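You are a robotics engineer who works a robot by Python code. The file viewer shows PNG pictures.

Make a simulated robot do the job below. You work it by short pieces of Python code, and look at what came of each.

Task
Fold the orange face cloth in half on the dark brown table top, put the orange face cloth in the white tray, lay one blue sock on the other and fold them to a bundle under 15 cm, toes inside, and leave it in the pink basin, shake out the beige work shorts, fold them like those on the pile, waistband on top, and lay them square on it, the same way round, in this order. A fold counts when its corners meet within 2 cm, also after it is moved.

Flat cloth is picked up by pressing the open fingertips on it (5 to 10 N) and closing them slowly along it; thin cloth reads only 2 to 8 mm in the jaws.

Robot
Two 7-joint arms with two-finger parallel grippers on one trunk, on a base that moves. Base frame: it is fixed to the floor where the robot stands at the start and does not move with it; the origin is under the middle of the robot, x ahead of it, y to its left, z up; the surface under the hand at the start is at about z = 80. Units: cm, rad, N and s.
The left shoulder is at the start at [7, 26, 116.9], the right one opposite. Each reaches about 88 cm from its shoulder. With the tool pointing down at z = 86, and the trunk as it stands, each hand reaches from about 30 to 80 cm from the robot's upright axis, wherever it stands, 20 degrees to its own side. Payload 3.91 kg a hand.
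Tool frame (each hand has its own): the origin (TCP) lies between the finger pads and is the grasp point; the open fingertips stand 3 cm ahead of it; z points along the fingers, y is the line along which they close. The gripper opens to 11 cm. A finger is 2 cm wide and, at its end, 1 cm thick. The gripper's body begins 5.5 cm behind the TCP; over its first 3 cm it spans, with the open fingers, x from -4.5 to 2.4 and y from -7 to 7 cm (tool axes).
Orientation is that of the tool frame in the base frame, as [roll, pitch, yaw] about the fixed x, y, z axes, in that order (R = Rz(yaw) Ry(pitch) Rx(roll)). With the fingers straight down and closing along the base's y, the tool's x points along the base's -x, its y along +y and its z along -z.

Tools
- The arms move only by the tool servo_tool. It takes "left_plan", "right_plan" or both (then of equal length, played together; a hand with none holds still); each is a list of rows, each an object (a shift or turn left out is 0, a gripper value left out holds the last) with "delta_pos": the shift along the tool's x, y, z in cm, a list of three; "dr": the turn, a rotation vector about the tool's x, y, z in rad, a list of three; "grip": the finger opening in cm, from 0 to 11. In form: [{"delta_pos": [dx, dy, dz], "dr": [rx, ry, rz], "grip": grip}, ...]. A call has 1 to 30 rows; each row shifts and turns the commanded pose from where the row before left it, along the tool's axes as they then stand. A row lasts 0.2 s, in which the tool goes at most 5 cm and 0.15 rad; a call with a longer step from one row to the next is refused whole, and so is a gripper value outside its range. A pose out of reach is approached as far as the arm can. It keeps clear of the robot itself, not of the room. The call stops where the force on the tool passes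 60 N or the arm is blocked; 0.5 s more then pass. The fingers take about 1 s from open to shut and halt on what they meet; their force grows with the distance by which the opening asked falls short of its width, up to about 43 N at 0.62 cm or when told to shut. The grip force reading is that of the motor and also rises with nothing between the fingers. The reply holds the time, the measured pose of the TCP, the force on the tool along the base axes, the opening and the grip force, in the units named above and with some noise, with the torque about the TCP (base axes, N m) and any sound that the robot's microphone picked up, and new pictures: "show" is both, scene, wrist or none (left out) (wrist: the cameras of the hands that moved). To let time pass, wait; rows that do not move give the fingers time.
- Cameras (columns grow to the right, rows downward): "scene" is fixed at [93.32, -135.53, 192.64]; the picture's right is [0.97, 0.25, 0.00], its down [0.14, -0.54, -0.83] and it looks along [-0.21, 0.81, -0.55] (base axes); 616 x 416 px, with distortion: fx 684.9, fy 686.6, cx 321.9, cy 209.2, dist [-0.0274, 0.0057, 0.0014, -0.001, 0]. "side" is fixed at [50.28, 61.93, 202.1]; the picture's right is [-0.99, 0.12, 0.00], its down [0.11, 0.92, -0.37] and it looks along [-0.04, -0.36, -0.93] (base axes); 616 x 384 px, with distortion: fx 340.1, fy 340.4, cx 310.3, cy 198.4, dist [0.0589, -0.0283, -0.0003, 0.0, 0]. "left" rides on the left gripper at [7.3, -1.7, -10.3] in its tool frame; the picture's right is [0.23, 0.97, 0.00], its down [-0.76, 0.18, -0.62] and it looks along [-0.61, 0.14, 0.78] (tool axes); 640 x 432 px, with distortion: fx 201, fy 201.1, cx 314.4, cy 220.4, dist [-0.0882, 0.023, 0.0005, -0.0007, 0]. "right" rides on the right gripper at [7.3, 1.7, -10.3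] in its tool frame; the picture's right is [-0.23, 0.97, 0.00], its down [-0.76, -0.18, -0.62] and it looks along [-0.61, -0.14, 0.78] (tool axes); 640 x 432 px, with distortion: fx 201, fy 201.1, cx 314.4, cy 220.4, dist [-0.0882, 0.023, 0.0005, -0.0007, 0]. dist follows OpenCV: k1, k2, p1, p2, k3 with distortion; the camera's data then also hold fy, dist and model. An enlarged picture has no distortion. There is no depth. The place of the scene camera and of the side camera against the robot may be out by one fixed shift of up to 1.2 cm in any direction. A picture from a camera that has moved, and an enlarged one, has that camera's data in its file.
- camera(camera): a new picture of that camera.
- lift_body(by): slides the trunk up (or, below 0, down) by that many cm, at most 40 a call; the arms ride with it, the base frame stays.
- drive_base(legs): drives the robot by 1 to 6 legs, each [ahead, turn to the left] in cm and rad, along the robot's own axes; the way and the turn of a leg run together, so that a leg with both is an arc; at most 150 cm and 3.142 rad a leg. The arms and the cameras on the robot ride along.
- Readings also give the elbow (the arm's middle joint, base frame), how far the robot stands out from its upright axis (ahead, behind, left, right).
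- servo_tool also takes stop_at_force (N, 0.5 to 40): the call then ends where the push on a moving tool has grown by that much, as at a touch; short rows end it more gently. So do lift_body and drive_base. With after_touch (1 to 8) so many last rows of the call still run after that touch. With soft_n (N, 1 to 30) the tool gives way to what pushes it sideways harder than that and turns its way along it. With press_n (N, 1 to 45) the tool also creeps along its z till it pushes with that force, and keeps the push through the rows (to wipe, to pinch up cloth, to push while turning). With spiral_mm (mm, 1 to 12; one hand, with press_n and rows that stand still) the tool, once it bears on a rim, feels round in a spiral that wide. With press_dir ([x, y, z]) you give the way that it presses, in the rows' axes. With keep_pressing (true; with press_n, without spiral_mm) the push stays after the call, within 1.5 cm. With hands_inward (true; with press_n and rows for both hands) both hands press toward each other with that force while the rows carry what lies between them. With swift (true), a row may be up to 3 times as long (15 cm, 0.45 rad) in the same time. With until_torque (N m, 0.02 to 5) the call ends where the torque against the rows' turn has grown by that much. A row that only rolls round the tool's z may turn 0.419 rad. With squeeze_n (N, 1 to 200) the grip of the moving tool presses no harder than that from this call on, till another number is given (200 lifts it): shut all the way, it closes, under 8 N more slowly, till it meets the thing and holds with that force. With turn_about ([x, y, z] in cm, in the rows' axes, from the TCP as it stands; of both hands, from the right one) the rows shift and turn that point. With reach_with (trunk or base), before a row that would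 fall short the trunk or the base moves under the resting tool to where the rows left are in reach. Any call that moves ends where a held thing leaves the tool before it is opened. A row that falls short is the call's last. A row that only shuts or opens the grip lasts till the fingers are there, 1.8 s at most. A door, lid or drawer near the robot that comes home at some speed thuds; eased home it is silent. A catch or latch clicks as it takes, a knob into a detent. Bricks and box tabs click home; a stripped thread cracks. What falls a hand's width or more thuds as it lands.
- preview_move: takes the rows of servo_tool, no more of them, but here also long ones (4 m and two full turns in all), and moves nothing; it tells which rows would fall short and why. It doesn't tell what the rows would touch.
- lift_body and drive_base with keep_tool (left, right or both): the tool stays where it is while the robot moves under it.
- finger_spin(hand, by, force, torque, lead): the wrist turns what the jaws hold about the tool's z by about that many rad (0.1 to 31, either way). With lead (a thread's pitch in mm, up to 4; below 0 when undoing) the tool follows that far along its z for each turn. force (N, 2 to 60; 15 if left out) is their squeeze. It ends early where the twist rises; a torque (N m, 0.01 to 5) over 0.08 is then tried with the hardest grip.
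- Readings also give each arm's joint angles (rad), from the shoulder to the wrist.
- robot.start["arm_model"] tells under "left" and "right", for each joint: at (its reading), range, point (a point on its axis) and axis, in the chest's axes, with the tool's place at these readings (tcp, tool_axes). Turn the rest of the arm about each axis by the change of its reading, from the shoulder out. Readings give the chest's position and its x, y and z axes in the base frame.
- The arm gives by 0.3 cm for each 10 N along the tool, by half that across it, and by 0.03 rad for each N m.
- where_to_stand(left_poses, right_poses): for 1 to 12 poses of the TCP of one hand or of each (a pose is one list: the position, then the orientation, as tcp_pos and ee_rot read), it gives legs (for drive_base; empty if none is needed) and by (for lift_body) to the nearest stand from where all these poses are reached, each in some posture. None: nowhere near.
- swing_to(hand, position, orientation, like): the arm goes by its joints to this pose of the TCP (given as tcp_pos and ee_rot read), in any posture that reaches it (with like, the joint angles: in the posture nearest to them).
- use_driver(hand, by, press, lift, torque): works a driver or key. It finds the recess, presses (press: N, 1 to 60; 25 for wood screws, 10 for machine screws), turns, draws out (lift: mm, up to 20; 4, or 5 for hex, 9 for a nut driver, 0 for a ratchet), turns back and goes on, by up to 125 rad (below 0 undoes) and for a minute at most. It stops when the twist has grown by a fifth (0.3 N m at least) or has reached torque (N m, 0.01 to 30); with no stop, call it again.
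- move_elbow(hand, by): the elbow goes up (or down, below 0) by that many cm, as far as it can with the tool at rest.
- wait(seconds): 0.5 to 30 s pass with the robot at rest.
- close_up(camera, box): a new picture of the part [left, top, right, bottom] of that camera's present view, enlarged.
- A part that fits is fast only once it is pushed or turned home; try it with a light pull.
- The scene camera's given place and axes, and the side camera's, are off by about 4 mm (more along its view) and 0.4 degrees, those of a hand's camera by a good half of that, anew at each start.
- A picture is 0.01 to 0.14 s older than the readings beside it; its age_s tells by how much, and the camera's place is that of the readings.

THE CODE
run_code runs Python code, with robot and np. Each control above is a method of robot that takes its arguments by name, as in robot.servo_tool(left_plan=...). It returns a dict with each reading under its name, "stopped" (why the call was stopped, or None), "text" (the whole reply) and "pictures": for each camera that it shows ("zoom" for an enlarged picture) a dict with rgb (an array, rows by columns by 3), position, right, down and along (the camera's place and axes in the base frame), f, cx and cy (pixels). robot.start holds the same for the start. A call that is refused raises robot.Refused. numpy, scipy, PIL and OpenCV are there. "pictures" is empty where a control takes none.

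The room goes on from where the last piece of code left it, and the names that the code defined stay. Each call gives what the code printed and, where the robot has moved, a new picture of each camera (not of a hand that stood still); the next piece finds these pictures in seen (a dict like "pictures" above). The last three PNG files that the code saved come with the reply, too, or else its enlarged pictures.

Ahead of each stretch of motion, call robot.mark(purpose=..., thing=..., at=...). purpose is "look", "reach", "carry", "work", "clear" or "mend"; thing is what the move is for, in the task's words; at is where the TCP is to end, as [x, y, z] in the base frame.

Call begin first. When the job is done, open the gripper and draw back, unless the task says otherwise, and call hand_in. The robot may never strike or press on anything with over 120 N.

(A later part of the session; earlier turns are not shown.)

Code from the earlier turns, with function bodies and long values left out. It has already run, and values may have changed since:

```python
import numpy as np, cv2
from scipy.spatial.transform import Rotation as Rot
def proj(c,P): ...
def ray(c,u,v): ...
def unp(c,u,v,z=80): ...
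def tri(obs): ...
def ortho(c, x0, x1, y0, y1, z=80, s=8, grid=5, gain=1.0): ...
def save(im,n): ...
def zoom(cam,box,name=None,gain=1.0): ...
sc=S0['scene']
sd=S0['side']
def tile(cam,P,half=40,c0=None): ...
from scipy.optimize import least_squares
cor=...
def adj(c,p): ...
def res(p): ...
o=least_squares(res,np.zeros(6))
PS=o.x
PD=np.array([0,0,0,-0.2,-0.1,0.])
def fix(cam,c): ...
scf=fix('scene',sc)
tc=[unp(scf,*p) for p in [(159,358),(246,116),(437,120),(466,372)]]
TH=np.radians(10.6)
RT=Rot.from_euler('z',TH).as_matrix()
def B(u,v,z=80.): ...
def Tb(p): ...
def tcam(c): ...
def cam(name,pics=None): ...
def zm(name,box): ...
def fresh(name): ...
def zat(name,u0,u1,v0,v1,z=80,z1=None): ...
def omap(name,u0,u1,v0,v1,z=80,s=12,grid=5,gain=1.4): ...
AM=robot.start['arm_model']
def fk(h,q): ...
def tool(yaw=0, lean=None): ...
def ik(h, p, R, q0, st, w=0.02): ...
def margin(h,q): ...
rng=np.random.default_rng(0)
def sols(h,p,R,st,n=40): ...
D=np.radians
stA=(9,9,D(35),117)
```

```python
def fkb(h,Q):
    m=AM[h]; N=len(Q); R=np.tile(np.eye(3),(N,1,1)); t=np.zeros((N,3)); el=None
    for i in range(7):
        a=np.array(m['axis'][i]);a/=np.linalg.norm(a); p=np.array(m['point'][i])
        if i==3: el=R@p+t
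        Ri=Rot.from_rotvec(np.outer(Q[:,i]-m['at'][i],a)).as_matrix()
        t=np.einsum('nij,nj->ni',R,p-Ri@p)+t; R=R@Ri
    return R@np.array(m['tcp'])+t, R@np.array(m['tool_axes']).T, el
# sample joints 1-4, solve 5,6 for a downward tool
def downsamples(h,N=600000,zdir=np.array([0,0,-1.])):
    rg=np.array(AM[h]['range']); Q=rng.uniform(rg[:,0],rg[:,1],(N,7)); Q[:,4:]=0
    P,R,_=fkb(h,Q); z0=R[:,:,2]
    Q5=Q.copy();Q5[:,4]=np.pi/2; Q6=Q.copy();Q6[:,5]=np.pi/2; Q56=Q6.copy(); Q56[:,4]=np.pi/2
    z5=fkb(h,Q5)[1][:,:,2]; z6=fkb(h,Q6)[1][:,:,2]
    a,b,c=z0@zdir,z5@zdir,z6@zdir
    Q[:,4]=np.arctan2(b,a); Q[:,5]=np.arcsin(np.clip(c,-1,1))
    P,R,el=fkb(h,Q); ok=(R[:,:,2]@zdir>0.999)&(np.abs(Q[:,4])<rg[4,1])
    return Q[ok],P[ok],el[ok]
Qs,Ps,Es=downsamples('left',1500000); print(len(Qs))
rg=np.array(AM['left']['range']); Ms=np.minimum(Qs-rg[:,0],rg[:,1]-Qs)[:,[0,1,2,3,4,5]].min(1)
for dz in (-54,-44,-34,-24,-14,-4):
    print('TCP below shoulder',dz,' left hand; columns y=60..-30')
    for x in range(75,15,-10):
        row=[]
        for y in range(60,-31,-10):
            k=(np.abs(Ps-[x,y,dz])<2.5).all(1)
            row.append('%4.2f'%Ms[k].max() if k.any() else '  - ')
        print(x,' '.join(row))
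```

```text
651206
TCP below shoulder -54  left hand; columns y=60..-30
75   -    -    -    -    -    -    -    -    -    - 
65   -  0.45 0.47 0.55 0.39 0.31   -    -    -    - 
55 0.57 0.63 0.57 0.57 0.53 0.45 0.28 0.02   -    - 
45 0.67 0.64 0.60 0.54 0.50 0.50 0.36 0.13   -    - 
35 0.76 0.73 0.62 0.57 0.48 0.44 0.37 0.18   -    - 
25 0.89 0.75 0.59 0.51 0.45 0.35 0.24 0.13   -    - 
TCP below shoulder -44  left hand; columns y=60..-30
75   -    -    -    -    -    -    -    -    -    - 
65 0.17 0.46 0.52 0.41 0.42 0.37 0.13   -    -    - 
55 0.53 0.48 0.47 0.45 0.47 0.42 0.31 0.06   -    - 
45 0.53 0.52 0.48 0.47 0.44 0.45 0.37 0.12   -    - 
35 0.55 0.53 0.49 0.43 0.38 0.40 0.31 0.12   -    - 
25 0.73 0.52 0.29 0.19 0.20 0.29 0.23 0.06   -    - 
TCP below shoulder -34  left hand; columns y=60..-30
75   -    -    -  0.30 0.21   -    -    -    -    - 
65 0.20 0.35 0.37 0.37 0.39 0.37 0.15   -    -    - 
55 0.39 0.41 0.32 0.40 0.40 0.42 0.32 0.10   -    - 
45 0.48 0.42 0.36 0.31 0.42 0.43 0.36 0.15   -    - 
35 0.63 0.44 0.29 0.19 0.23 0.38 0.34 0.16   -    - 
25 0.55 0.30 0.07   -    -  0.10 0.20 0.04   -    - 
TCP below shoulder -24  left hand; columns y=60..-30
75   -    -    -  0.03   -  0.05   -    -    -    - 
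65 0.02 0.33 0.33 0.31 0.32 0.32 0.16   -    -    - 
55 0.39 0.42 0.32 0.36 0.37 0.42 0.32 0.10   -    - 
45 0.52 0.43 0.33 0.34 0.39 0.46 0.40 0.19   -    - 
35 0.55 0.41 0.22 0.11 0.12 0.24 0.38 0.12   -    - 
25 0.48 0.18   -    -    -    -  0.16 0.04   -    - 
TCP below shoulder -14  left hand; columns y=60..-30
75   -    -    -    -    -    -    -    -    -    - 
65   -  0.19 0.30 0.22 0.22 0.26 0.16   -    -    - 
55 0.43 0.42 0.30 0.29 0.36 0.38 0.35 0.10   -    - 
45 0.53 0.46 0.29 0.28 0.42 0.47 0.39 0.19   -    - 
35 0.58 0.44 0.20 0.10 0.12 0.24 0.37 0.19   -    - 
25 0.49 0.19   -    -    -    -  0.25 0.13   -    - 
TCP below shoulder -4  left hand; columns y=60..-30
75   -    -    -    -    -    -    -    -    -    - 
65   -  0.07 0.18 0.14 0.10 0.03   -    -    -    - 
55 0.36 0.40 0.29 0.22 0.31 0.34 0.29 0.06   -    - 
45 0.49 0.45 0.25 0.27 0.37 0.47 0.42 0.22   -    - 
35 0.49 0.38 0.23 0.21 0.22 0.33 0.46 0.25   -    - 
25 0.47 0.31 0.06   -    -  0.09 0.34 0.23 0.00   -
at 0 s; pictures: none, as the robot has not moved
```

```python
def ikbest(h,p,R,st,q0,elw=0.0):
    Rs=Rot.from_euler('z',st[2]).as_matrix(); pc=Rs.T@(np.array(p)-[st[0],st[1],st[3]]); Rc=Rs.T@R
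    rg=np.array(AM[h]['range']); q0=np.clip(q0,rg[:,0]+.03,rg[:,1]-.03)
    def f(q):
        a,b,pts,_=fk(h,q); m=margin(h,q)
        return np.r_[a-pc,20*Rot.from_matrix(b@Rc.T).as_rotvec(),0.01*(q-q0),0.15*np.exp(-m/0.2)]
    o=least_squares(f,q0,bounds=(rg[:,0]+.02,rg[:,1]-.02))
    el=Rs@fk(h,o.x)[2][3]+[st[0],st[1],st[3]]
    return o.x,np.linalg.norm(o.fun[:6]),el
def chk(h,poses,st,q0):
    q=np.array(q0,float); out=[]
    for p,R in poses:
        q,e,el=ikbest(h,p,R,st,q); print(h,np.round(p,1),'err %.2f m %.2f'%(e,margin(h,q).min()),q,el); out.append(q)
    return out
qL=[1.7,0.3,-2.1,1.3,-1.0,0.3,0.4]; qR=[1.7,0.0,-2.0,1.5,-1.0,0.3,-1.0]
for zc in (122,127,132):
    st=(8,16.5,D(48),zc); print(st)
    chk('left',[((49,61.5,83),tool(D(-90))),((39,61.5,93),tool(D(-90))),((28,61.5,84),tool(D(-90))),((30,61.5,102),tool(D(-90)))],st,qL)
    chk('right',[((49,42,83),tool(D(-90))),((39,42,93),tool(D(-90))),((28,42,84),tool(D(-90))),((30,42,102),tool(D(-90)))],st,qR)
for st in [(15,-11,D(-28),122),(17,-8,D(-31),122)]:
  for ln in (0,0.2):
    chk('left',[((79.5,-42,96),tool(D(180),(ln,0))),((79.5,-32,84),tool(D(180),(ln,0)))],st,qL)
    chk('right',[((60.5,-42,96),tool(D(180),(ln,0))),((60.5,-32,84),tool(D(180),(ln,0)))],st,qR)
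z=zm('scene',[240,40,330,180]); save(np.clip(z['rgb']*1.8,0,255).astype(np.uint8),'a.png')
z=zm('side',[270,50,350,160]); save(np.clip(z['rgb']*1.8,0,255).astype(np.uint8),'b.png')
```

```text
(8, 16.5, np.float64(0.8377580409572782), 122)
left [49.  61.5 83. ] err 0.00 m 0.13 [ 1.5  -0.27 -2.18  0.7  -1.11  0.39  0.25] [ 26.47  57.13 117.59]
left [39.  61.5 93. ] err 0.00 m 0.43 [ 1.83  0.07 -2.13  1.55 -1.04  0.27  0.63] [ 18.05  66.8  129.99]
left [28.  61.5 84. ] err 0.00 m 0.43 [ 1.64  0.31 -2.13  1.85 -1.04 -0.08  0.66] [ 11.3   72.54 122.78]
left [ 30.   61.5 102. ] err 0.00 m 0.44 [ 2.09  0.28 -2.12  1.95 -1.03  0.32  0.78] [  9.51  69.03 138.85]
right [49 42 83] err 0.00 m 0.43 [ 1.61  0.26 -2.12  1.82 -1.03 -0.09 -0.78] [ 62.33  27.14 121.85]
right [39 42 93] err 0.00 m 0.42 [ 1.88  0.06 -2.07  2.09 -1.01  0.04 -0.34] [ 56.17  31.79 132.05]
right [28 42 84] err 0.00 m 0.20 [ 1.57 -0.2  -2.02  1.97 -1.15 -0.17 -0.17] [ 48.85  38.27 120.49]
right [ 30  42 102] err 0.00 m 0.31 [ 2.09 -0.09 -1.86  2.16 -1.01  0.25 -0.05] [ 49.2   33.09 139.76]
(8, 16.5, np.float64(0.8377580409572782), 127)
left [49.  61.5 83. ] err 0.01 m 0.06 [ 1.38 -0.34 -2.35  0.52 -1.    0.49  0.24] [ 27.02  54.39 118.39]
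left [39.  61.5 93. ] err 0.00 m 0.42 [ 1.71  0.07 -2.12  1.48 -1.04  0.18  0.59] [ 18.69  67.14 130.6 ]
left [28.  61.5 84. ] err 0.00 m 0.44 [ 1.51  0.31 -2.11  1.75 -1.03 -0.15  0.58] [ 11.33  72.29 123.02]
left [ 30.   61.5 102. ] err 0.00 m 0.44 [ 1.96  0.28 -2.13  1.94 -1.03  0.2   0.77] [ 10.84  70.31 139.68]
right [49 42 83] err 0.00 m 0.44 [ 1.48  0.26 -2.11  1.72 -1.03 -0.16 -0.87] [ 62.    27.04 122.05]
right [39 42 93] err 0.00 m 0.44 [ 1.74  0.05 -2.1   2.03 -1.03 -0.06 -0.39] [ 56.65  32.74 131.92]
right [28 42 84] err 0.00 m 0.21 [ 1.43 -0.19 -2.06  1.86 -1.16 -0.26 -0.28] [ 48.85  37.63 120.28]
right [ 30  42 102] err 0.00 m 0.28 [ 1.95 -0.13 -1.91  2.14 -1.05  0.12 -0.07] [ 49.72  35.32 139.8 ]
(8, 16.5, np.float64(0.8377580409572782), 132)
left [49.  61.5 83. ] err 0.54 m 0.02 [ 1.27 -0.38 -2.55  0.41 -0.83  0.58  0.34] [ 26.57  52.51 119.43]
left [39.  61.5 93. ] err 0.00 m 0.43 [ 1.59  0.06 -2.11  1.39 -1.04  0.11  0.52] [ 19.07  67.   131.07]
left [28.  61.5 84. ] err 0.00 m 0.46 [ 1.38  0.3  -2.08  1.62 -1.01 -0.21  0.47] [ 11.08  71.52 123.34]
left [ 30.   61.5 102. ] err 0.00 m 0.43 [ 1.84  0.27 -2.13  1.9  -1.03  0.1   0.74] [ 11.87  71.2  140.22]
right [49 42 83] err 0.00 m 0.46 [ 1.35  0.25 -2.08  1.59 -1.01 -0.22 -0.98] [ 61.19  26.58 122.34]
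right [39 42 93] err 0.00 m 0.42 [ 1.6   0.05 -2.12  1.94 -1.04 -0.16 -0.47] [ 56.89  32.96 131.68]
right [28 42 84] err 0.00 m 0.23 [ 1.29 -0.17 -2.08  1.73 -1.15 -0.35 -0.41] [ 48.64  36.29 120.17]
right [ 30  42 102] err 0.00 m 0.26 [ 1.81 -0.15 -1.96  2.1  -1.09 -0.   -0.11] [ 50.08  36.79 139.59]
left [ 79.5 -42.   96. ] err 2.44 m 0.02 [ 1.68 -0.32 -2.55  0.45 -0.95  0.89 -0.02] [ 58.37 -19.88 123.32]
left [ 79.5 -32.   84. ] err 0.00 m 0.27 [ 1.49 -0.13 -2.27  0.53 -1.1   0.54 -0.26] [ 62.58 -15.09 117.12]
right [ 60.5 -42.   96. ] err 0.00 m 0.42 [ 1.89  0.04 -2.13  1.52 -1.04  0.34 -0.58] [ 41.64 -53.6  132.29]
right [ 60.5 -32.   84. ] err 0.00 m 0.25 [ 1.58 -0.15 -2.05  1.35 -1.1   0.11 -0.54] [ 45.57 -47.18 120.82]
left [ 79.5 -42.   96. ] err 0.92 m 0.02 [ 1.66 -0.38 -2.55  0.41 -1.04  0.73 -0.05] [ 56.64 -21.33 122.68]
left [ 79.5 -32.   84. ] err 0.00 m 0.38 [ 1.53 -0.02 -2.12  0.87 -1.09  0.11 -0.1 ] [ 65.01 -12.09 118.9 ]
right [ 60.5 -42.   96. ] err 0.00 m 0.48 [ 1.88  0.15 -2.07  1.71 -0.99  0.06 -0.5 ] [ 39.87 -56.92 131.94]
right [ 60.5 -32.   84. ] err 0.00 m 0.33 [ 1.56 -0.07 -2.01  1.54 -1.04 -0.18 -0.45] [ 44.59 -50.21 120.24]
left [ 79.5 -42.   96. ] err 2.18 m 0.02 [ 1.68 -0.32 -2.55  0.45 -0.97  0.9   0.03] [ 59.82 -19.15 123.4 ]
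left [ 79.5 -32.   84. ] err 0.00 m 0.32 [ 1.51 -0.08 -2.21  0.65 -1.11  0.45 -0.17] [ 65.52 -13.32 118.02]
right [ 60.5 -42.   96. ] err 0.00 m 0.42 [ 1.89  0.06 -2.13  1.53 -1.04  0.34 -0.64] [ 41.04 -52.48 132.34]
right [ 60.5 -32.   84. ] err 0.00 m 0.28 [ 1.59 -0.13 -2.06  1.4  -1.09  0.1  -0.57] [ 45.33 -46.67 121.16]
left [ 79.5 -42.   96. ] err 0.80 m 0.02 [ 1.67 -0.38 -2.55  0.42 -1.06  0.73 -0.01] [ 57.95 -20.55 122.77]
left [ 79.5 -32.   84. ] err 0.00 m 0.38 [ 1.54 -0.01 -2.13  0.92 -1.09  0.1  -0.01] [ 67.1  -11.46 119.31]
right [ 60.5 -42.   96. ] err 0.00 m 0.48 [ 1.87  0.17 -2.07  1.72 -0.98  0.06 -0.57] [ 38.91 -55.93 131.83]
right [ 60.5 -32.   84. ] err 0.00 m 0.36 [ 1.57 -0.04 -2.02  1.59 -1.03 -0.19 -0.5 ] [ 44.04 -49.76 120.45]
at 0 s; pictures: a.png, b.png
```

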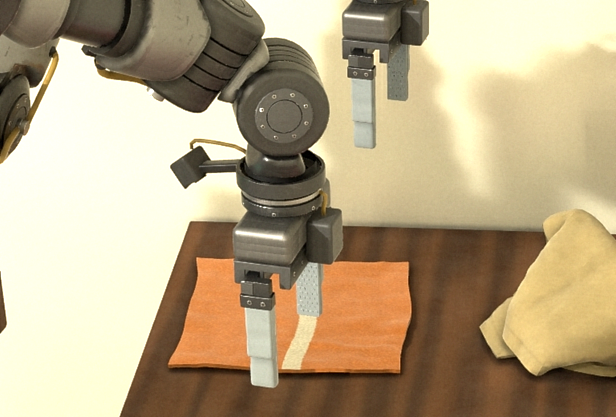

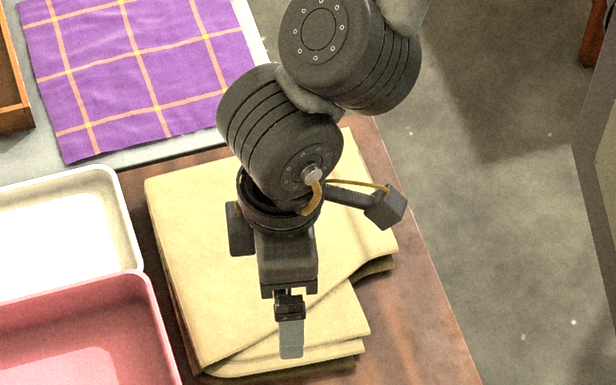

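```python
for st in [(6,10,D(59),124),(7,13,D(62),124),(6,13,D(65),124),(8,12,D(56),124)]:
    print(st)
    chk('left',[((28,63,83),tool(0)),((28,52,93),tool(0)),((28.5,42,84),tool(0)),((28.5,42,102),tool(0))],st,[1.7,0.3,-2.1,1.3,-1.0,0.3,1.5])
    chk('right',[((47.5,63,83),tool(0)),((48,52,93),tool(0)),((48,42,84),tool(0)),((48,42,102),tool(0))],st,[1.7,0.0,-2.0,1.5,-1.0,0.3,-2.0])
```

```text
(6, 10, np.float64(1.0297442586766545), 124)
left [28 63 83] err 0.00 m 0.42 [ 1.53  0.06 -2.11  1.24 -1.04  0.13  1.77] [  7.24  61.55 120.86]
left [28 52 93] err 0.00 m 0.40 [ 1.8   0.   -2.09  1.73 -1.03  0.15  2.25] [  8.79  59.89 131.03]
left [28.5 42.  84. ] err 0.00 m 0.25 [ 1.53 -0.15 -2.04  1.72 -1.12 -0.11  2.4 ] [ 13.6   56.63 121.17]
left [ 28.5  42.  102. ] err 0.00 m 0.29 [ 2.01 -0.11 -1.91  1.94 -1.05  0.27  2.59] [ 11.13  55.01 138.77]
right [47.5 63.  83. ] err 0.11 m 0.02 [ 1.41 -0.26 -2.55  0.39 -0.92  0.74 -2.69] [ 40.2   38.71 115.8 ]
right [48 52 93] err 0.00 m 0.41 [ 1.77  0.21 -2.15  1.46 -1.05  0.25 -2.42] [ 55.51  31.74 129.89]
right [48 42 84] err 0.00 m 0.43 [ 1.58  0.4  -2.12  1.76 -1.03 -0.08 -2.36] [ 61.06  26.89 122.86]
right [ 48  42 102] err 0.00 m 0.40 [ 2.04  0.42 -2.16  1.96 -1.06  0.26 -2.2 ] [ 59.8   23.76 138.67]
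(7, 13, np.float64(1.0821041362364843), 124)
left [28 63 83] err 0.00 m 0.40 [ 1.53  0.   -2.1   1.31 -1.05  0.09  1.83] [  7.32  63.51 120.96]
left [28 52 93] err 0.00 m 0.33 [ 1.79 -0.07 -2.05  1.77 -1.05  0.12  2.31] [  9.45  61.46 130.83]
left [28.5 42.  84. ] err 0.00 m 0.17 [ 1.5  -0.23 -2.    1.74 -1.17 -0.14  2.44] [ 14.19  57.91 120.02]
left [ 28.5  42.  102. ] err 0.00 m 0.21 [ 1.99 -0.19 -1.84  1.96 -1.09  0.25  2.64] [ 12.05  56.54 138.06]
right [47.5 63.  83. ] err 0.00 m 0.37 [ 1.51  0.01 -2.2   0.9  -1.02  0.32 -2.63] [ 49.08  41.22 119.91]
right [48 52 93] err 0.00 m 0.41 [ 1.8   0.34 -2.15  1.69 -1.05  0.16 -2.3 ] [ 59.02  34.07 130.55]
right [48 42 84] err 0.00 m 0.42 [ 1.58  0.51 -2.13  1.93 -1.04 -0.18 -2.26] [ 63.74  29.55 122.65]
right [ 48  42 102] err 0.00 m 0.36 [ 2.07  0.53 -2.16  2.15 -1.07  0.19 -2.09] [ 62.46  26.14 138.87]
(6, 13, np.float64(1.1344640137963142), 124)
left [28 63 83] err 0.00 m 0.30 [ 1.51 -0.1  -2.08  1.17 -1.08  0.13  1.76] [  6.9   61.38 120.19]
left [28 52 93] err 0.00 m 0.26 [ 1.77 -0.14 -2.01  1.66 -1.08  0.15  2.24] [  8.25  60.05 129.93]
left [28.5 42.  84. ] err 0.00 m 0.12 [ 1.47 -0.28 -1.96  1.64 -1.21 -0.12  2.36] [ 12.35  56.61 119.12]
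left [ 28.5  42.  102. ] err 0.00 m 0.15 [ 1.97 -0.25 -1.82  1.87 -1.12  0.27  2.57] [ 10.64  55.37 137.3 ]
right [47.5 63.  83. ] err 0.00 m 0.39 [ 1.52  0.12 -2.18  0.99 -1.01  0.28 -2.61] [ 50.24  41.73 120.42]
right [48 52 93] err 0.00 m 0.40 [ 1.8   0.43 -2.15  1.74 -1.06  0.13 -2.3 ] [ 59.42  34.35 130.49]
right [48 42 84] err 0.00 m 0.42 [ 1.58  0.61 -2.13  1.97 -1.05 -0.2  -2.27] [ 63.93  29.66 122.53]
right [ 48  42 102] err 0.00 m 0.33 [ 2.09  0.62 -2.18  2.19 -1.1   0.18 -2.09] [ 62.75  26.21 138.47]
(8, 12, np.float64(0.9773843811168246), 124)
left [28 63 83] err 0.00 m 0.44 [ 1.55  0.18 -2.11  1.47 -1.03  0.03  1.9 ] [  7.97  65.88 121.6 ]
left [28 52 93] err 0.00 m 0.45 [ 1.81  0.07 -2.09  1.91 -1.02  0.07  2.38] [ 11.1   63.2  131.65]
left [28.5 42.  84. ] err 0.00 m 0.29 [ 1.54 -0.11 -2.07  1.88 -1.11 -0.17  2.55] [ 17.    59.25 121.44]
left [ 28.5  42.  102. ] err 0.00 m 0.26 [ 2.01 -0.06 -1.89  2.1  -1.06  0.21  2.74] [ 14.1   57.88 139.01]
right [47.5 63.  83. ] err 0.01 m 0.12 [ 1.44 -0.28 -2.42  0.5  -0.99  0.61 -2.71] [ 42.73  39.41 117.13]
right [48 52 93] err 0.00 m 0.42 [ 1.78  0.15 -2.14  1.52 -1.04  0.23 -2.36] [ 56.84  32.52 130.23]
right [48 42 84] err 0.00 m 0.43 [ 1.58  0.34 -2.12  1.8  -1.03 -0.11 -2.3 ] [ 62.23  28.02 122.88]
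right [ 48  42 102] err 0.00 m 0.43 [ 2.05  0.35 -2.13  2.01 -1.04  0.24 -2.13] [ 60.78  24.8  139.22]
at 0 s; pictures: none, as the robot has not moved
```

```python
from scipy.interpolate import PchipInterpolator, CubicSpline
LAST=dict(robot.start)
def upd(r):
    LAST.update({k:v for k,v in r.items() if k!='pictures'}); return r
def pose(h):
    return Tb(LAST[h+'_tcp_pos']), RT.T@Rot.from_euler('xyz',LAST[h+'_ee_rot']).as_matrix()
def stand():
    x,y,a=LAST['robot x, y, heading']; p=Tb([x,y,0]); return (p[0],p[1],a-TH,LAST['chest position'][2])
def qof(h): return np.array(LAST[h+'_joint angles'])
def rep(r=None):
    if r is not None and r.get('stopped'): print('STOPPED:',r['stopped'])
    if r is not None:
        ex=[l for l in r['text'].split('\n') if l.split(':')[0] not in robot.start and l.strip()]
        if ex: print(' | '.join(ex))
    for h in ('left','right'):
        p,R=pose(h)
        print(h[0].upper(),p,'z',R[:,2],'yaw %.0f'%np.degrees(np.arctan2(-R[0,1],R[1,1])),'open',LAST[h+'_opening'],'gf',LAST[h+'_finger_force'],'F',Tb(LAST[h+'_ft_force']),'q',qof(h),'el',Tb(LAST[h+'_elbow']))
    s=stand(); print('stand %.1f %.1f %.1f z %.1f t %.1f'%(s[0],s[1],np.degrees(s[2]),s[3],LAST['time_s']))
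def dense(h,wps,n,ease=True,ts=None):
    # wps: list of (pos,R or None,grip or None) after the present pose; gives n poses
    p0,R0=pose(h); P=[p0];Rs=[R0];G=[GR[h]]
    for p,R,g in wps:
        P.append(np.array(p,float) if p is not None else P[-1]); Rs.append(R if R is not None else Rs[-1]); G.append(g if g is not None else G[-1])
    P=np.array(P); rv=[Rot.from_matrix(Rs[i+1]@Rs[i].T).as_rotvec() for i in range(len(P)-1)]
    if ts is None:
        d=np.array([max(np.linalg.norm(P[i+1]-P[i]),30*np.linalg.norm(rv[i]),0.3) for i in range(len(P)-1)]); t=np.r_[0,np.cumsum(d)]
    else: t=np.r_[0,ts].astype(float)
    t/=t[-1]
    if ease:
        w=np.minimum(1,np.minimum(np.arange(n)+1,n-np.arange(n))/3.0); s=np.cumsum(w)/w.sum()
    else: s=(np.arange(n)+1)/n
    f=PchipInterpolator(t,P) ; out=[]
    for x in s:
        x=min(x,1.0); i=min(np.searchsorted(t,x,side='right')-1,len(t)-2); a=(x-t[i])/(t[i+1]-t[i])
        out.append((f(x),Rot.from_rotvec(a*rv[i]).as_matrix()@Rs[i],G[i]+a*(G[i+1]-G[i])))
    return out
def torows(h,ps):
    p,R=pose(h); rows=[]; g0=GR[h]
    for k,(p1,R1,g) in enumerate(ps):
        row={'delta_pos':[float(x) for x in R.T@(np.array(p1)-p)],'dr':[float(x) for x in Rot.from_matrix(R.T@R1).as_rotvec()]}
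        if g is not None and (abs(g-g0)>=0.35 or (k==len(ps)-1 and abs(g-g0)>0.01)): row['grip']=float(np.clip(g,0,11)); g0=g
        rows.append(row); p,R=np.array(p1),R1
    return rows,g0
GR={'left':11.,'right':11.}
def play(L=None,R=None,pre=False,quiet=False,**kw):
    a={}; g={}
    if L: a['left_plan'],g['left']=torows('left',L)
    if R: a['right_plan'],g['right']=torows('right',R)
    if pre:
        r=robot.preview_move(**a); print(r['text']); 
        print({k:(round(max(np.linalg.norm(x['delta_pos']) for x in v),2),round(max(np.linalg.norm(x['dr']) for x in v),3),len(v)) for k,v in a.items()}); return r
    r=upd(robot.servo_tool(**a,**kw)); GR.update(g)
    if not quiet: rep(r)
    return r
def move(L=None,R=None,n=None,pre=False,ease=True,ts=None,vmax=4.0,**kw):
    def need(h,w):
        for m in range(2,200):
            rows,_=torows(h,dense(h,w,m,ease,ts))
            if max(np.linalg.norm(x['delta_pos']) for x in rows)<=vmax and max(np.linalg.norm(x['dr']) for x in rows)<=0.145: return m
    n=max([n or 0]+[need(h,w) for h,w in (('left',L),('right',R)) if w])
    return play(dense('left',L,n,ease,ts) if L else None,dense('right',R,n,ease,ts) if R else None,pre,**kw)
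def mark(purpose,thing,at): robot.mark(purpose=purpose,thing=thing,at=[float(x) for x in B(*at)])
def swing(h,p,R,like=None):
    kw={'like':[float(x) for x in like]} if like is not None else {}
    r=upd(robot.swing_to(hand=h,position=[float(x) for x in RT@np.array(p,float)],orientation=[float(x) for x in Rot.from_matrix(RT@R).as_euler('xyz')],**kw)); rep(r); return r
def rel(st_from,st_to,p,R):
    # pose that is (p,R) at st_from, as it stands with the same arm posture at st_to
    Rz=Rot.from_euler('z',st_to[2]-st_from[2]).as_matrix()
    return Rz@(np.array(p,float)-[st_from[0],st_from[1],st_from[3]])+[st_to[0],st_to[1],st_to[3]], Rz@R
rep()
stA=(6.6,11.6,D(60.4),116.9)
chk('left',[((28,61.5,83),tool(0)),((28,52,93),tool(0)),((28.5,42,84),tool(0)),((28.5,42,102),tool(0))],stA,[1.7,0.3,-2.1,1.3,-1.0,0.3,1.5])
chk('right',[((47.5,62,83),tool(0)),((48,52,93),tool(0)),((48,42,84),tool(0)),((48,42,102),tool(0))],stA,[1.7,0.0,-2.0,1.5,-1.0,0.3,-2.0])
pRr,RRr=rel(stA,stand(),(46.5,56,106),tool(0)); pLr,RLr=rel(stA,stand(),(27,57,106),tool(0))
print(pRr,pLr)
move(R=[(pRr,RRr,4)],pre=True)
qLr=chk('left',[(pLr,RLr)],stand(),[1.7,0.3,-2.1,1.3,-1.0,0.3,1.5])[0]
print(tri([(tcam(scf),376,110),(tcam(fix('side',sd)),287,355)]))
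```

```text
L [ 49.38  39.07 112.88] z [ 0.  0. -1.] yaw -11 open 11.0 gf 0.0 F [0. 0. 0.] q [-0.27  2.34  0.32  1.93 -1.23  0.67  2.28] el [ 26.27  48.5  142.2 ]
R [ 45.44  -4.68 111.95] z [-0. -0. -1.] yaw -11 open 11.0 gf 0.0 F [0. 0. 0.] q [ 2.57 -0.2  -2.3   1.67 -0.47  0.88 -2.69] el [ 25.05 -21.07 146.7 ]
stand 0.2 0.0 -10.5 z 116.9 t 0.0
left [28.  61.5 83. ] err 0.00 m 0.42 [ 1.71  0.05 -2.12  1.47 -1.04  0.19  1.96] [  6.92  62.91 120.52]
left [28 52 93] err 0.00 m 0.38 [ 1.97 -0.02 -2.05  1.82 -1.01  0.28  2.34] [  7.92  59.49 130.44]
left [28.5 42.  84. ] err 0.00 m 0.22 [ 1.71 -0.19 -1.97  1.86 -1.12  0.01  2.54] [ 13.97  57.41 120.75]
left [ 28.5  42.  102. ] err 0.00 m 0.29 [ 2.18 -0.11 -1.83  1.96 -1.03  0.43  2.63] [  9.08  53.97 137.49]
right [47.5 62.  83. ] err 0.00 m 0.36 [ 1.65 -0.01 -2.21  0.96 -1.07  0.42 -2.6 ] [ 48.85  39.15 118.1 ]
right [48 52 93] err 0.00 m 0.40 [ 1.95  0.27 -2.16  1.64 -1.06  0.33 -2.31] [ 56.75  31.57 129.02]
right [48 42 84] err 0.00 m 0.41 [ 1.77  0.46 -2.15  1.97 -1.06 -0.01 -2.21] [ 62.53  27.68 122.22]
right [ 48  42 102] err 0.00 m 0.40 [ 2.24  0.47 -2.16  2.06 -1.07  0.4  -2.14] [ 59.57  22.36 137.18]
[ 55.17 -23.17 106.03] [ 49.74  -4.41 106.03]
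every row is in reach
{'right_plan': (np.float64(2.71), np.float64(0.132), 10)}
left [ 49.7  -4.4 106. ] err 0.00 m 0.46 [ 2.26  0.06 -2.09  1.72 -1.    0.61  2.18] [ 41.46  18.26 139.86]
(array([69.34, 55.07, 92.89]), [np.float64(0.5972417432274518), np.float64(0.5972417432274594)])
at 0 s; pictures: scene, side
```

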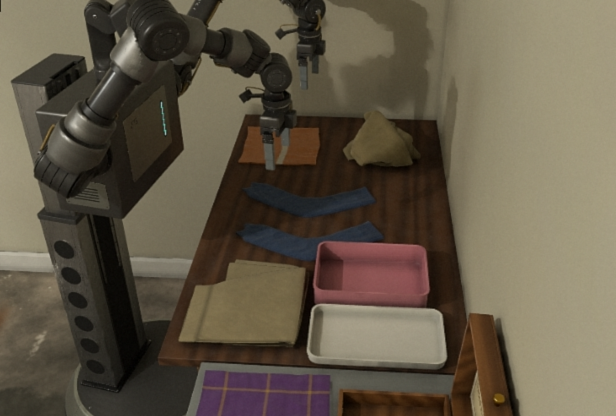

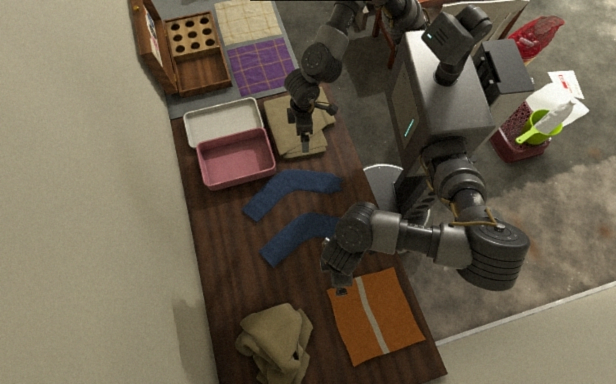

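```python
mark('reach','orange face cloth',(47.5,62,83))
r=move(R=[(pRr,RRr,4)],show='wrist'); PILE_R=r['pictures']['right']
mark('reach','orange face cloth',(28,62,83))
swing('left',pLr,RLr,qLr)
```

```text
right joints allow a turn about the tool's z of: [5.411, -0.698]
L [ 49.39  39.08 112.86] z [ 0.  0. -1.] yaw -11 open 11.0 gf 0.1 F [-0.18  0.14  0.1 ] q [-0.27  2.34  0.32  1.93 -1.23  0.66  2.28] el [ 26.29  48.59 142.3 ]
R [ 55.08 -23.22 106.02] z [-0.  0. -1.] yaw -71 open 3.99 gf 0.0 F [-0.26  0.25  0.  ] q [ 2.21  0.11 -2.28  1.45 -1.03  0.71 -2.36] el [ 32.83 -34.43 138.1 ]
stand 0.2 0.0 -10.5 z 117.0 t 2.5
L [ 49.74  -4.43 105.99] z [-0.  0. -1.] yaw -71 open 11.0 gf 0.1 F [-0.1   0.02 -0.1 ] q [ 2.26  0.06 -2.09  1.72 -1.    0.62  2.17] el [ 41.35  18.2  139.8 ]
R [ 55.13 -23.23 105.99] z [-0.  0. -1.] yaw -71 open 3.99 gf 0.2 F [-0.08  0.12  0.1 ] q [ 2.21  0.11 -2.28  1.45 -1.03  0.71 -2.36] el [ 32.73 -34.41 138.  ]
stand 0.2 0.0 -10.5 z 116.9 t 7.8
at 8 s; pictures: scene, right, left, side
```

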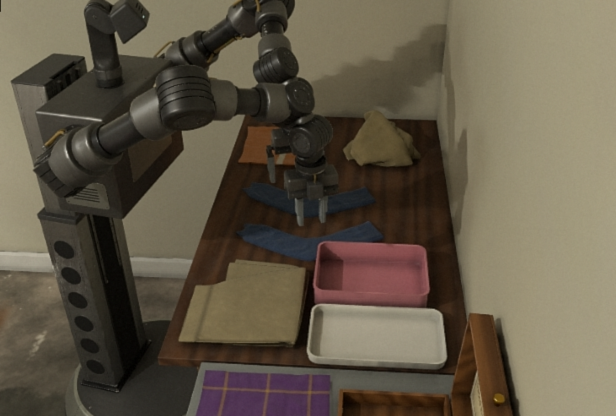

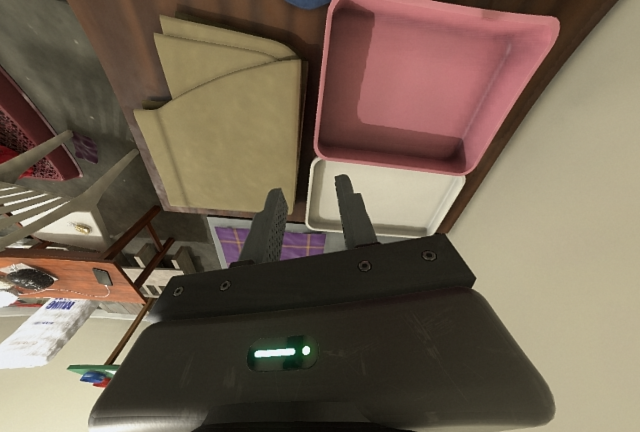

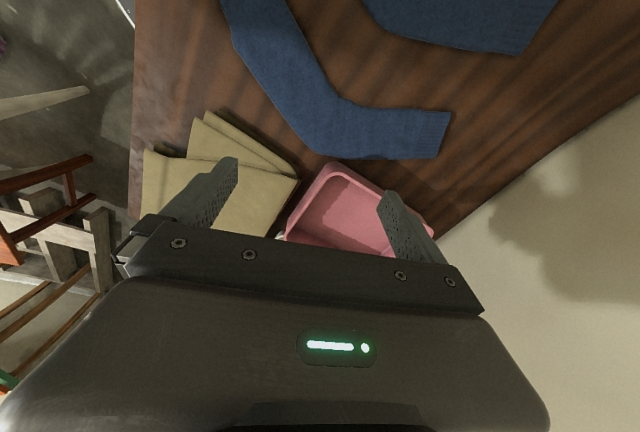

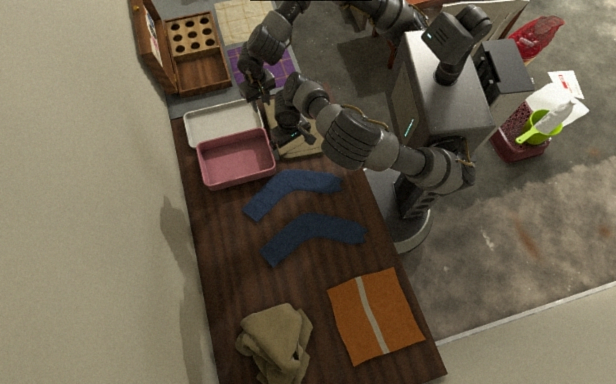

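```python
PZ1=zm('right',[110,0,340,230]); save(np.clip(PZ1['rgb']*1.4,0,255).astype(np.uint8),'a.png')
PZ2=zm('left',[120,90,320,240]); save(np.clip(PZ2['rgb']*1.5,0,255).astype(np.uint8),'b.png')
PZ3=zat('scene',22,58,-46,-8,80,85)
save(np.hstack([ortho(PZ1,20,58,-48,-8,z=82.5,s=14,grid=2,gain=1.3),ortho(PZ3,20,58,-48,-8,z=82.5,s=14,grid=2,gain=1.3)]),'c.png')
SK=zat('side',24,76,-12,34)
cs=cam('side'); 
print('base rim',[unp(cs,*p,z) for p in [(365,167),(395,250),(430,222)] for z in (25,)])
```

```text
base rim [array([  3.96, -24.21,  25.  ]), array([ 6.08, 26.06, 25.  ]), array([-17.8 ,  17.32,  25.  ])]
at 8 s; pictures: a.png, b.png, c.png
```

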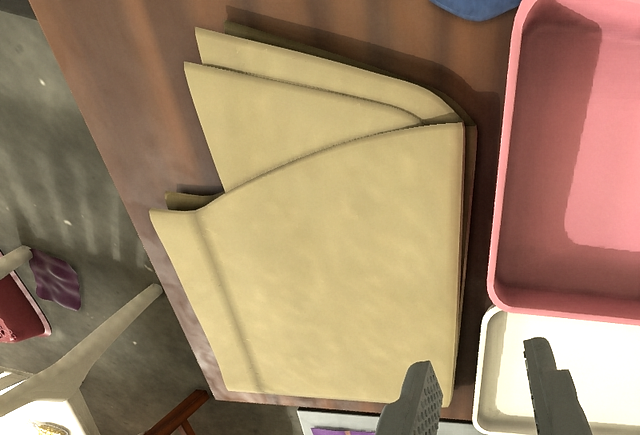

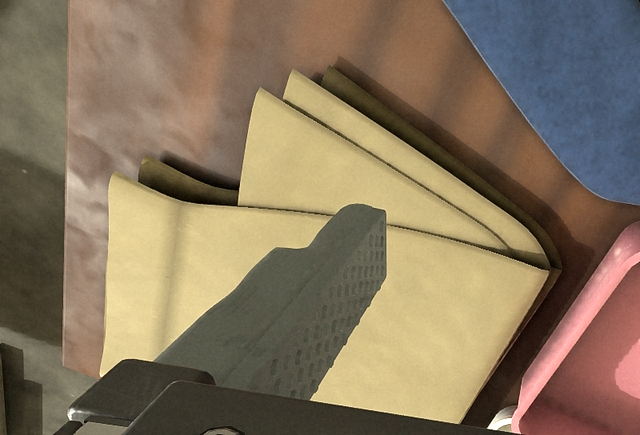

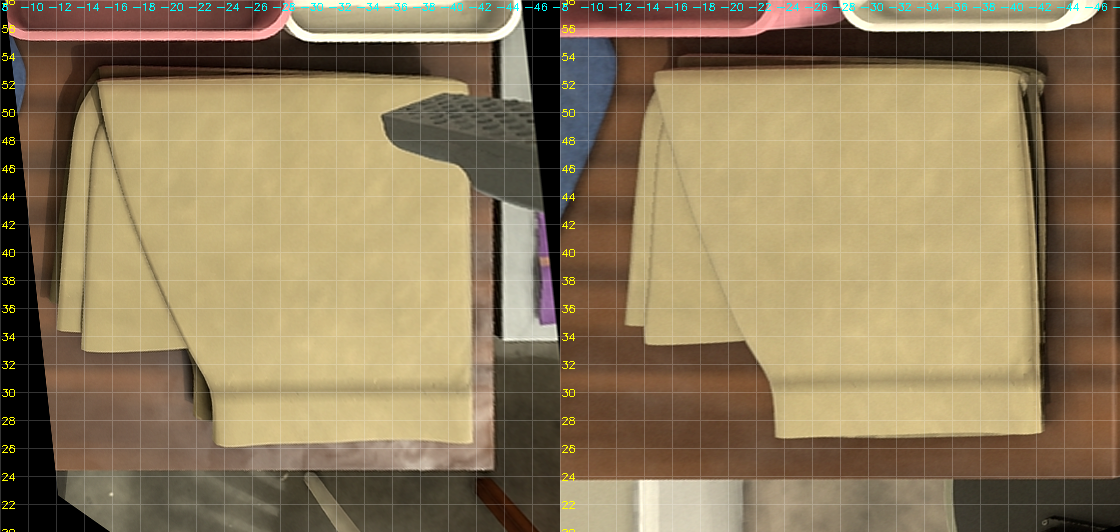

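```python
mark('reach','orange face cloth',(28,62,83))
r=upd(robot.drive_base(legs=[[0,float(D(70.9))],[13.2,0]])); rep(r)
```

```text
L [ 27.71  56.74 106.05] z [-0. -0. -1.] yaw -1 open 11.0 gf 0.0 F [-0.06 -0.29  0.1 ] q [ 2.26  0.06 -2.09  1.72 -1.    0.61  2.17] el [  3.67  56.59 139.8 ]
R [ 47.24  55.42 106.06] z [-0. -0. -1.] yaw -1 open 3.99 gf 0.1 F [-0.12 -0.08 -0.1 ] q [ 2.21  0.11 -2.28  1.44 -1.03  0.71 -2.36] el [ 50.2   30.69 138.  ]
stand 6.9 11.5 59.7 z 116.9 t 12.9
at 13 s; pictures: scene, right, left, side
```

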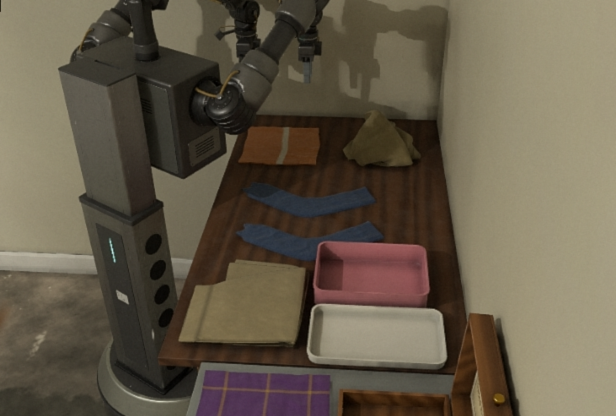

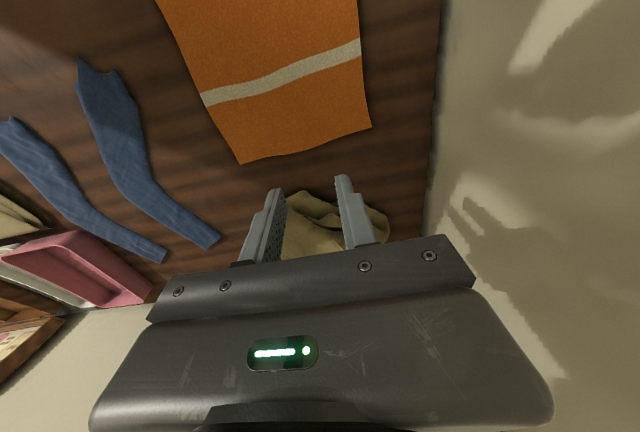

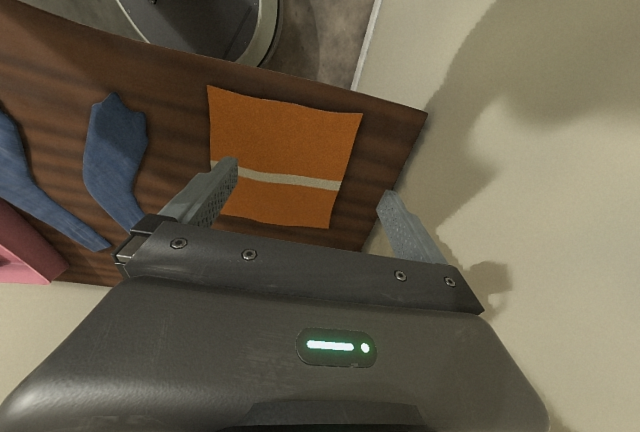

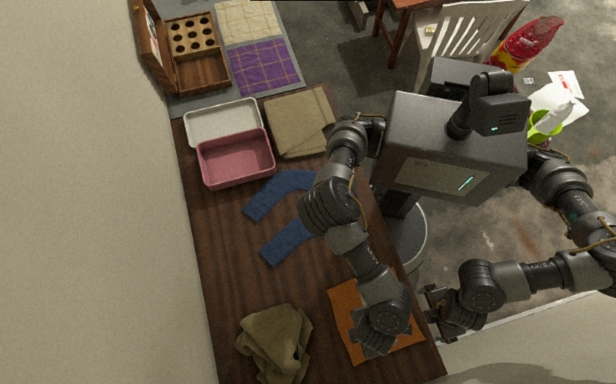

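```python
save(np.hstack([omap('left',20,56,34,78,z=80.2,s=13,grid=2),omap('right',20,56,34,78,z=80.2,s=13,grid=2)]),'a.png')
cs=cam('side'); cc=cam('scene')
print('chair',unp(cs,417,25,45),unp(cs,415,75,45),unp(cs,445,25,90),unp(cs,520,3,90))
```

```text
chair [-53.02 -96.25  45.  ] [-37.14 -61.98  45.  ] [-31.87 -50.17  90.  ] [-68.35 -51.63  90.  ]
at 13 s; pictures: a.png
```

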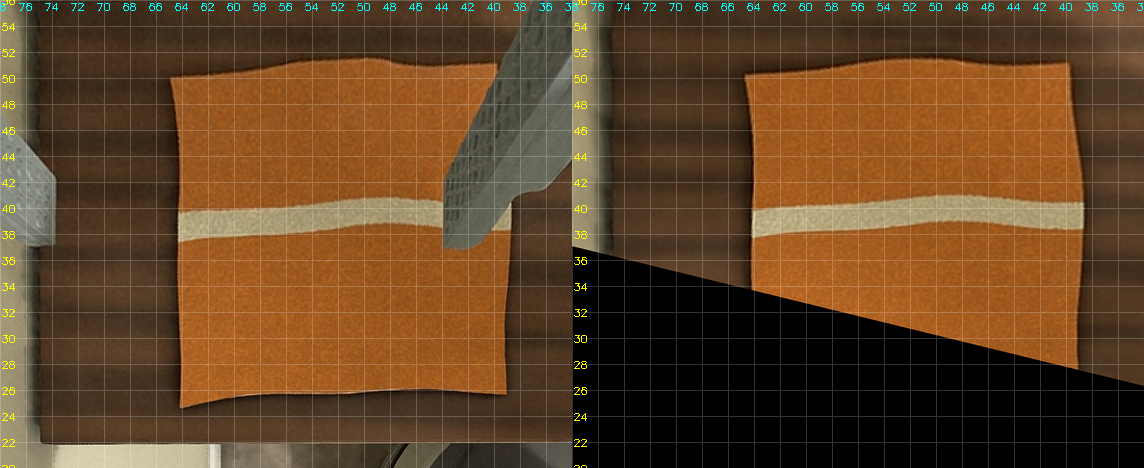

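```python
def pinch(hands,w0,force=7,pre=5,steps=8,post=3,shift=None,to=0.0,**kw):
    # press the open tips on the cloth and close slowly; shift = table-frame move of the TCP while closing
    a={}
    for h in hands:
        p,R=pose(h); s=np.zeros(3) if shift is None else R.T@np.array(shift[h],float)
        rows=[{'delta_pos':[0,0,0]} for _ in range(pre)]
        for k in range(steps): rows.append({'delta_pos':[float(x) for x in s/steps],'grip':float(w0+(to-w0)*(k+1)/steps)})
        rows+=[{'delta_pos':[0,0,0]} for _ in range(post)]
        a[h+'_plan']=rows; GR[h]=to
    r=upd(robot.servo_tool(**a,press_n=force,**kw)); rep(r); return r
mark('reach','orange face cloth',(27.5,61.5,83.2))
r=move(L=[((27.5,61.3,90),tool(0),4),((27.5,61.5,83.9),None,None)],R=[((47.5,61.5,90),tool(0),4),((47.5,61.7,83.9),None,None)],vmax=3.5)
```

```text
left joints allow a turn about the tool's z of: [5.236, -1.047] | right joints allow a turn about the tool's z of: [5.934, -0.698]
L [27.55 61.53 83.8 ] z [-0. -0. -1.] yaw -0 open 4.19 gf 0.0 F [-0.04 -0.2   0.1 ] q [ 1.78  0.05 -2.22  1.55 -0.93  0.23  2.03] el [  7.26  62.73 123.1 ]
R [47.56 61.75 83.86] z [-0. -0. -1.] yaw -0 open 3.99 gf 0.0 F [-0.21 -0.06 -0.1 ] q [ 1.71 -0.05 -2.34  1.   -0.95  0.51 -2.5 ] el [ 48.18  38.9  120.  ]
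stand 6.9 11.5 59.7 z 116.9 t 15.1
at 15 s; pictures: scene, right, left, side
```

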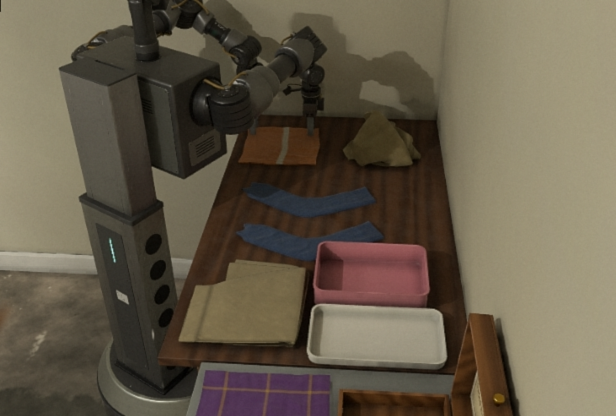

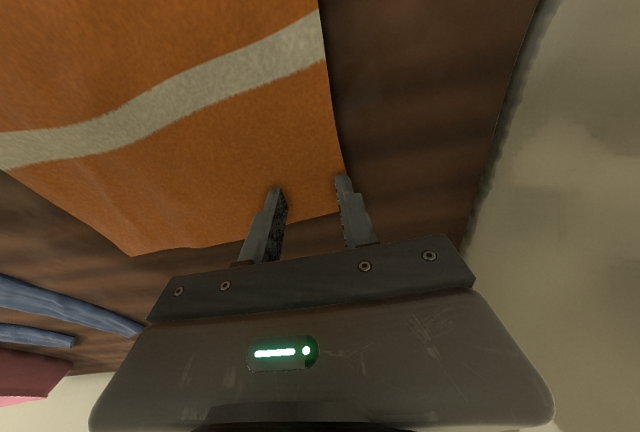

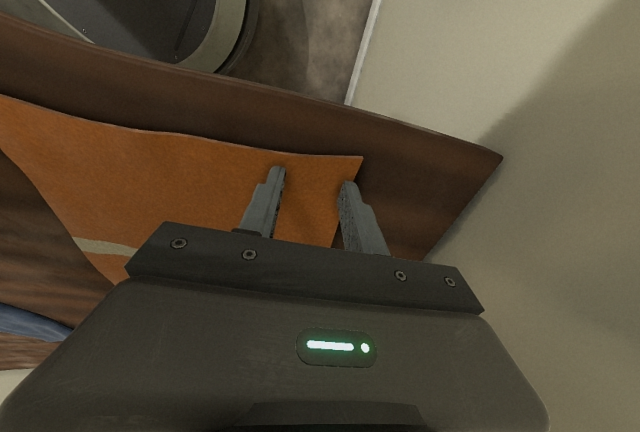

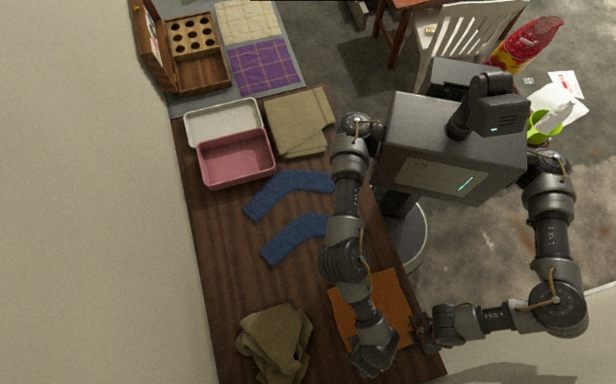

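```python
r=pinch(['left','right'],4.0,shift={'left':(0,-1.8,0),'right':(0,-1.8,0)})
def wz(h,box=(220,100,420,260),gain=1.6): 
    z=zm(h,box); return np.clip(z['rgb']*gain,0,255).astype(np.uint8)
save(wz('left'),'a.png'); save(wz('right'),'b.png')
def sz(u0,u1,v0,v1,z0=80,z1=90,gain=1.6,name='scene'):
    z=zat(name,u0,u1,v0,v1,z0,z1); return np.clip(z['rgb']*gain,0,255).astype(np.uint8)
save(sz(22,54,38,66),'c.png')
```

```text
left_mean force: [0.05, 2.07, 7.1] | right_mean force: [-0.57, 1.79, 7.06] | left joints allow a turn about the tool's z of: [5.236, -1.047] | right joints allow a turn about the tool's z of: [5.76, -0.698]
L [27.55 59.86 83.35] z [ 0.01  0.01 -1.  ] yaw 0 open 0.44 gf 43.0 F [1.37 1.88 6.5 ] q [ 1.77  0.04 -2.2   1.59 -0.94  0.18  2.08] el [  7.56  62.68 122.7 ]
R [47.48 60.09 83.35] z [-0. -0. -1.] yaw -0 open 0.43 gf 43.2 F [-0.1   1.65  6.5 ] q [ 1.72  0.   -2.31  1.12 -0.94  0.44 -2.47] el [ 49.95  38.06 120.4 ]
stand 6.9 11.5 59.7 z 116.9 t 18.5
at 19 s; pictures: scene, right, left, side, a.png, b.png, c.png
```

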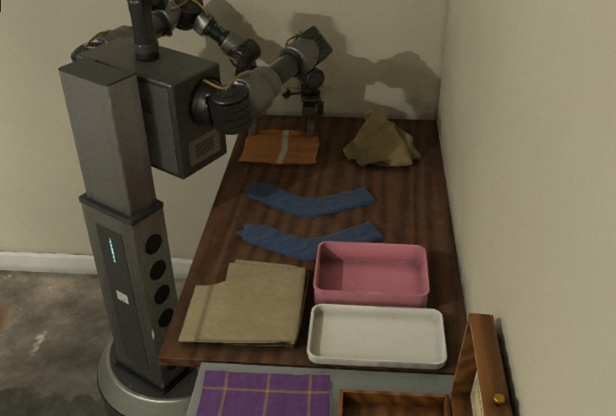

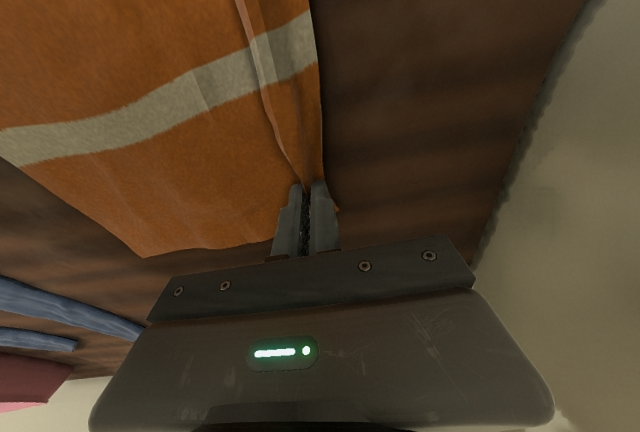

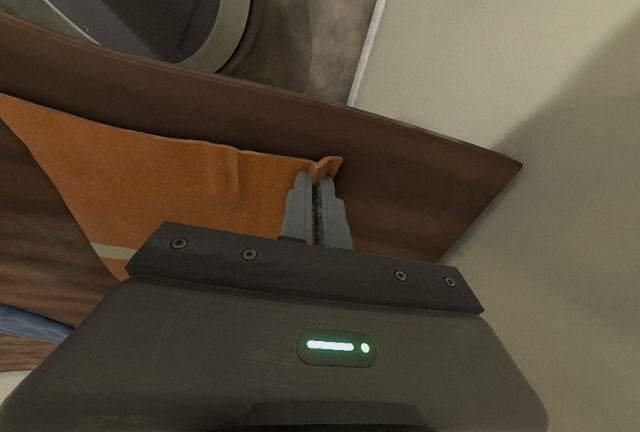

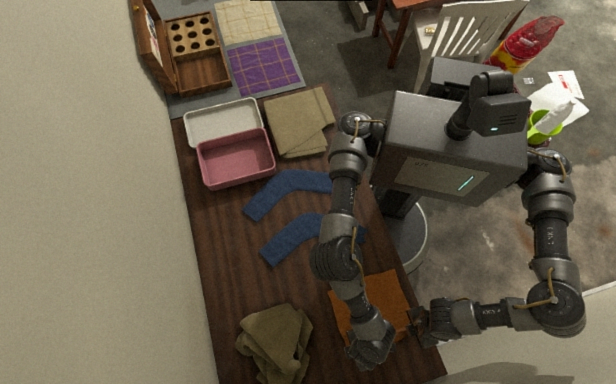

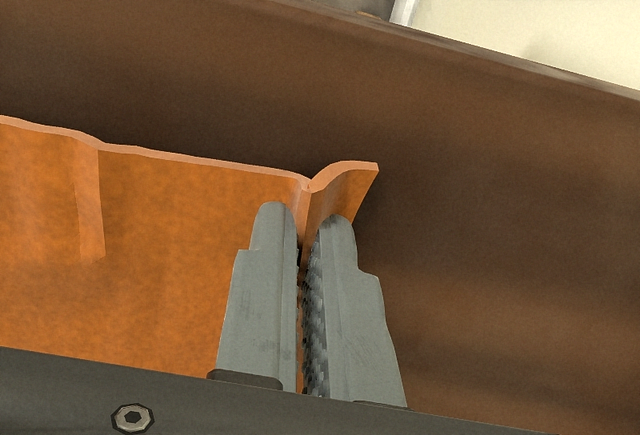

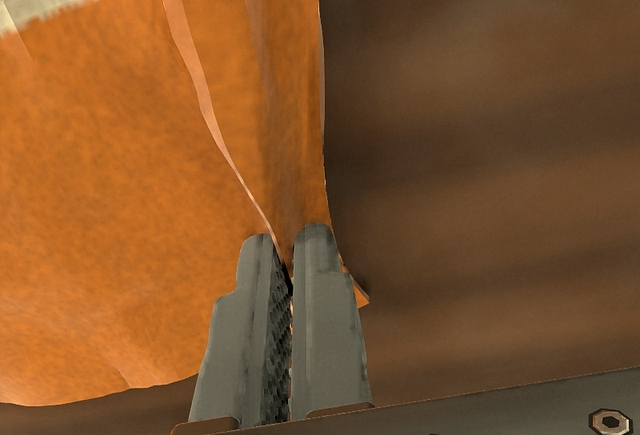

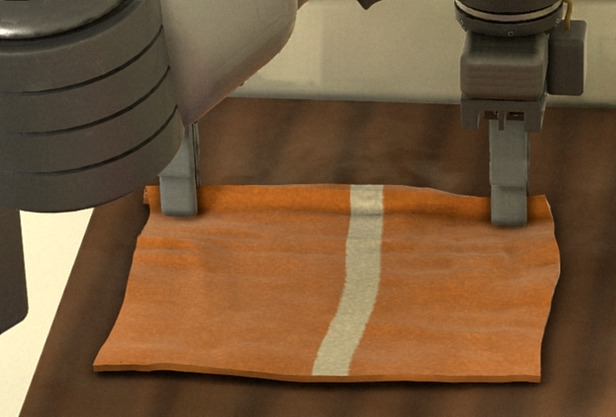

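```python
mark('work','orange face cloth',(28.3,44,84.6))
def arc(u0,du):
    return [((u0+du*f,v,z),tool(0),None) for f,v,z in [(0.05,59,86),(0.25,56,89.3),(0.5,52,91.3),(0.75,47.8,89),(1,44.5,85.2)]]
r=move(L=arc(27.5,0.9),R=arc(47.5,1.0),vmax=1.8)
save(wz('left',(100,60,420,280)),'a.png'); save(wz('right',(120,0,460,280)),'b.png'); save(sz(22,54,36,60),'c.png')
```

```text
left joints allow a turn about the tool's z of: [4.014, -0.524] | right joints allow a turn about the tool's z of: [5.236, -0.873]
L [28.31 44.44 84.97] z [-0.01 -0.01 -1.  ] yaw -1 open 0.44 gf 42.4 F [ 2.24 -0.01  0.8 ] q [ 1.79 -0.14 -2.05  1.88 -1.02  0.07  2.5 ] el [ 13.3   58.04 123.6 ]
R [48.51 44.36 84.89] z [ 0. -0. -1.] yaw -0 open 0.42 gf 43.4 F [-2.49  0.26  0.7 ] q [ 1.81  0.39 -2.19  1.87 -1.01  0.06 -2.24] el [ 61.11  28.65 123.7 ]
stand 6.9 11.5 59.7 z 116.9 t 22.0
at 22 s; pictures: scene, right, left, side, a.png, b.png, c.png
```

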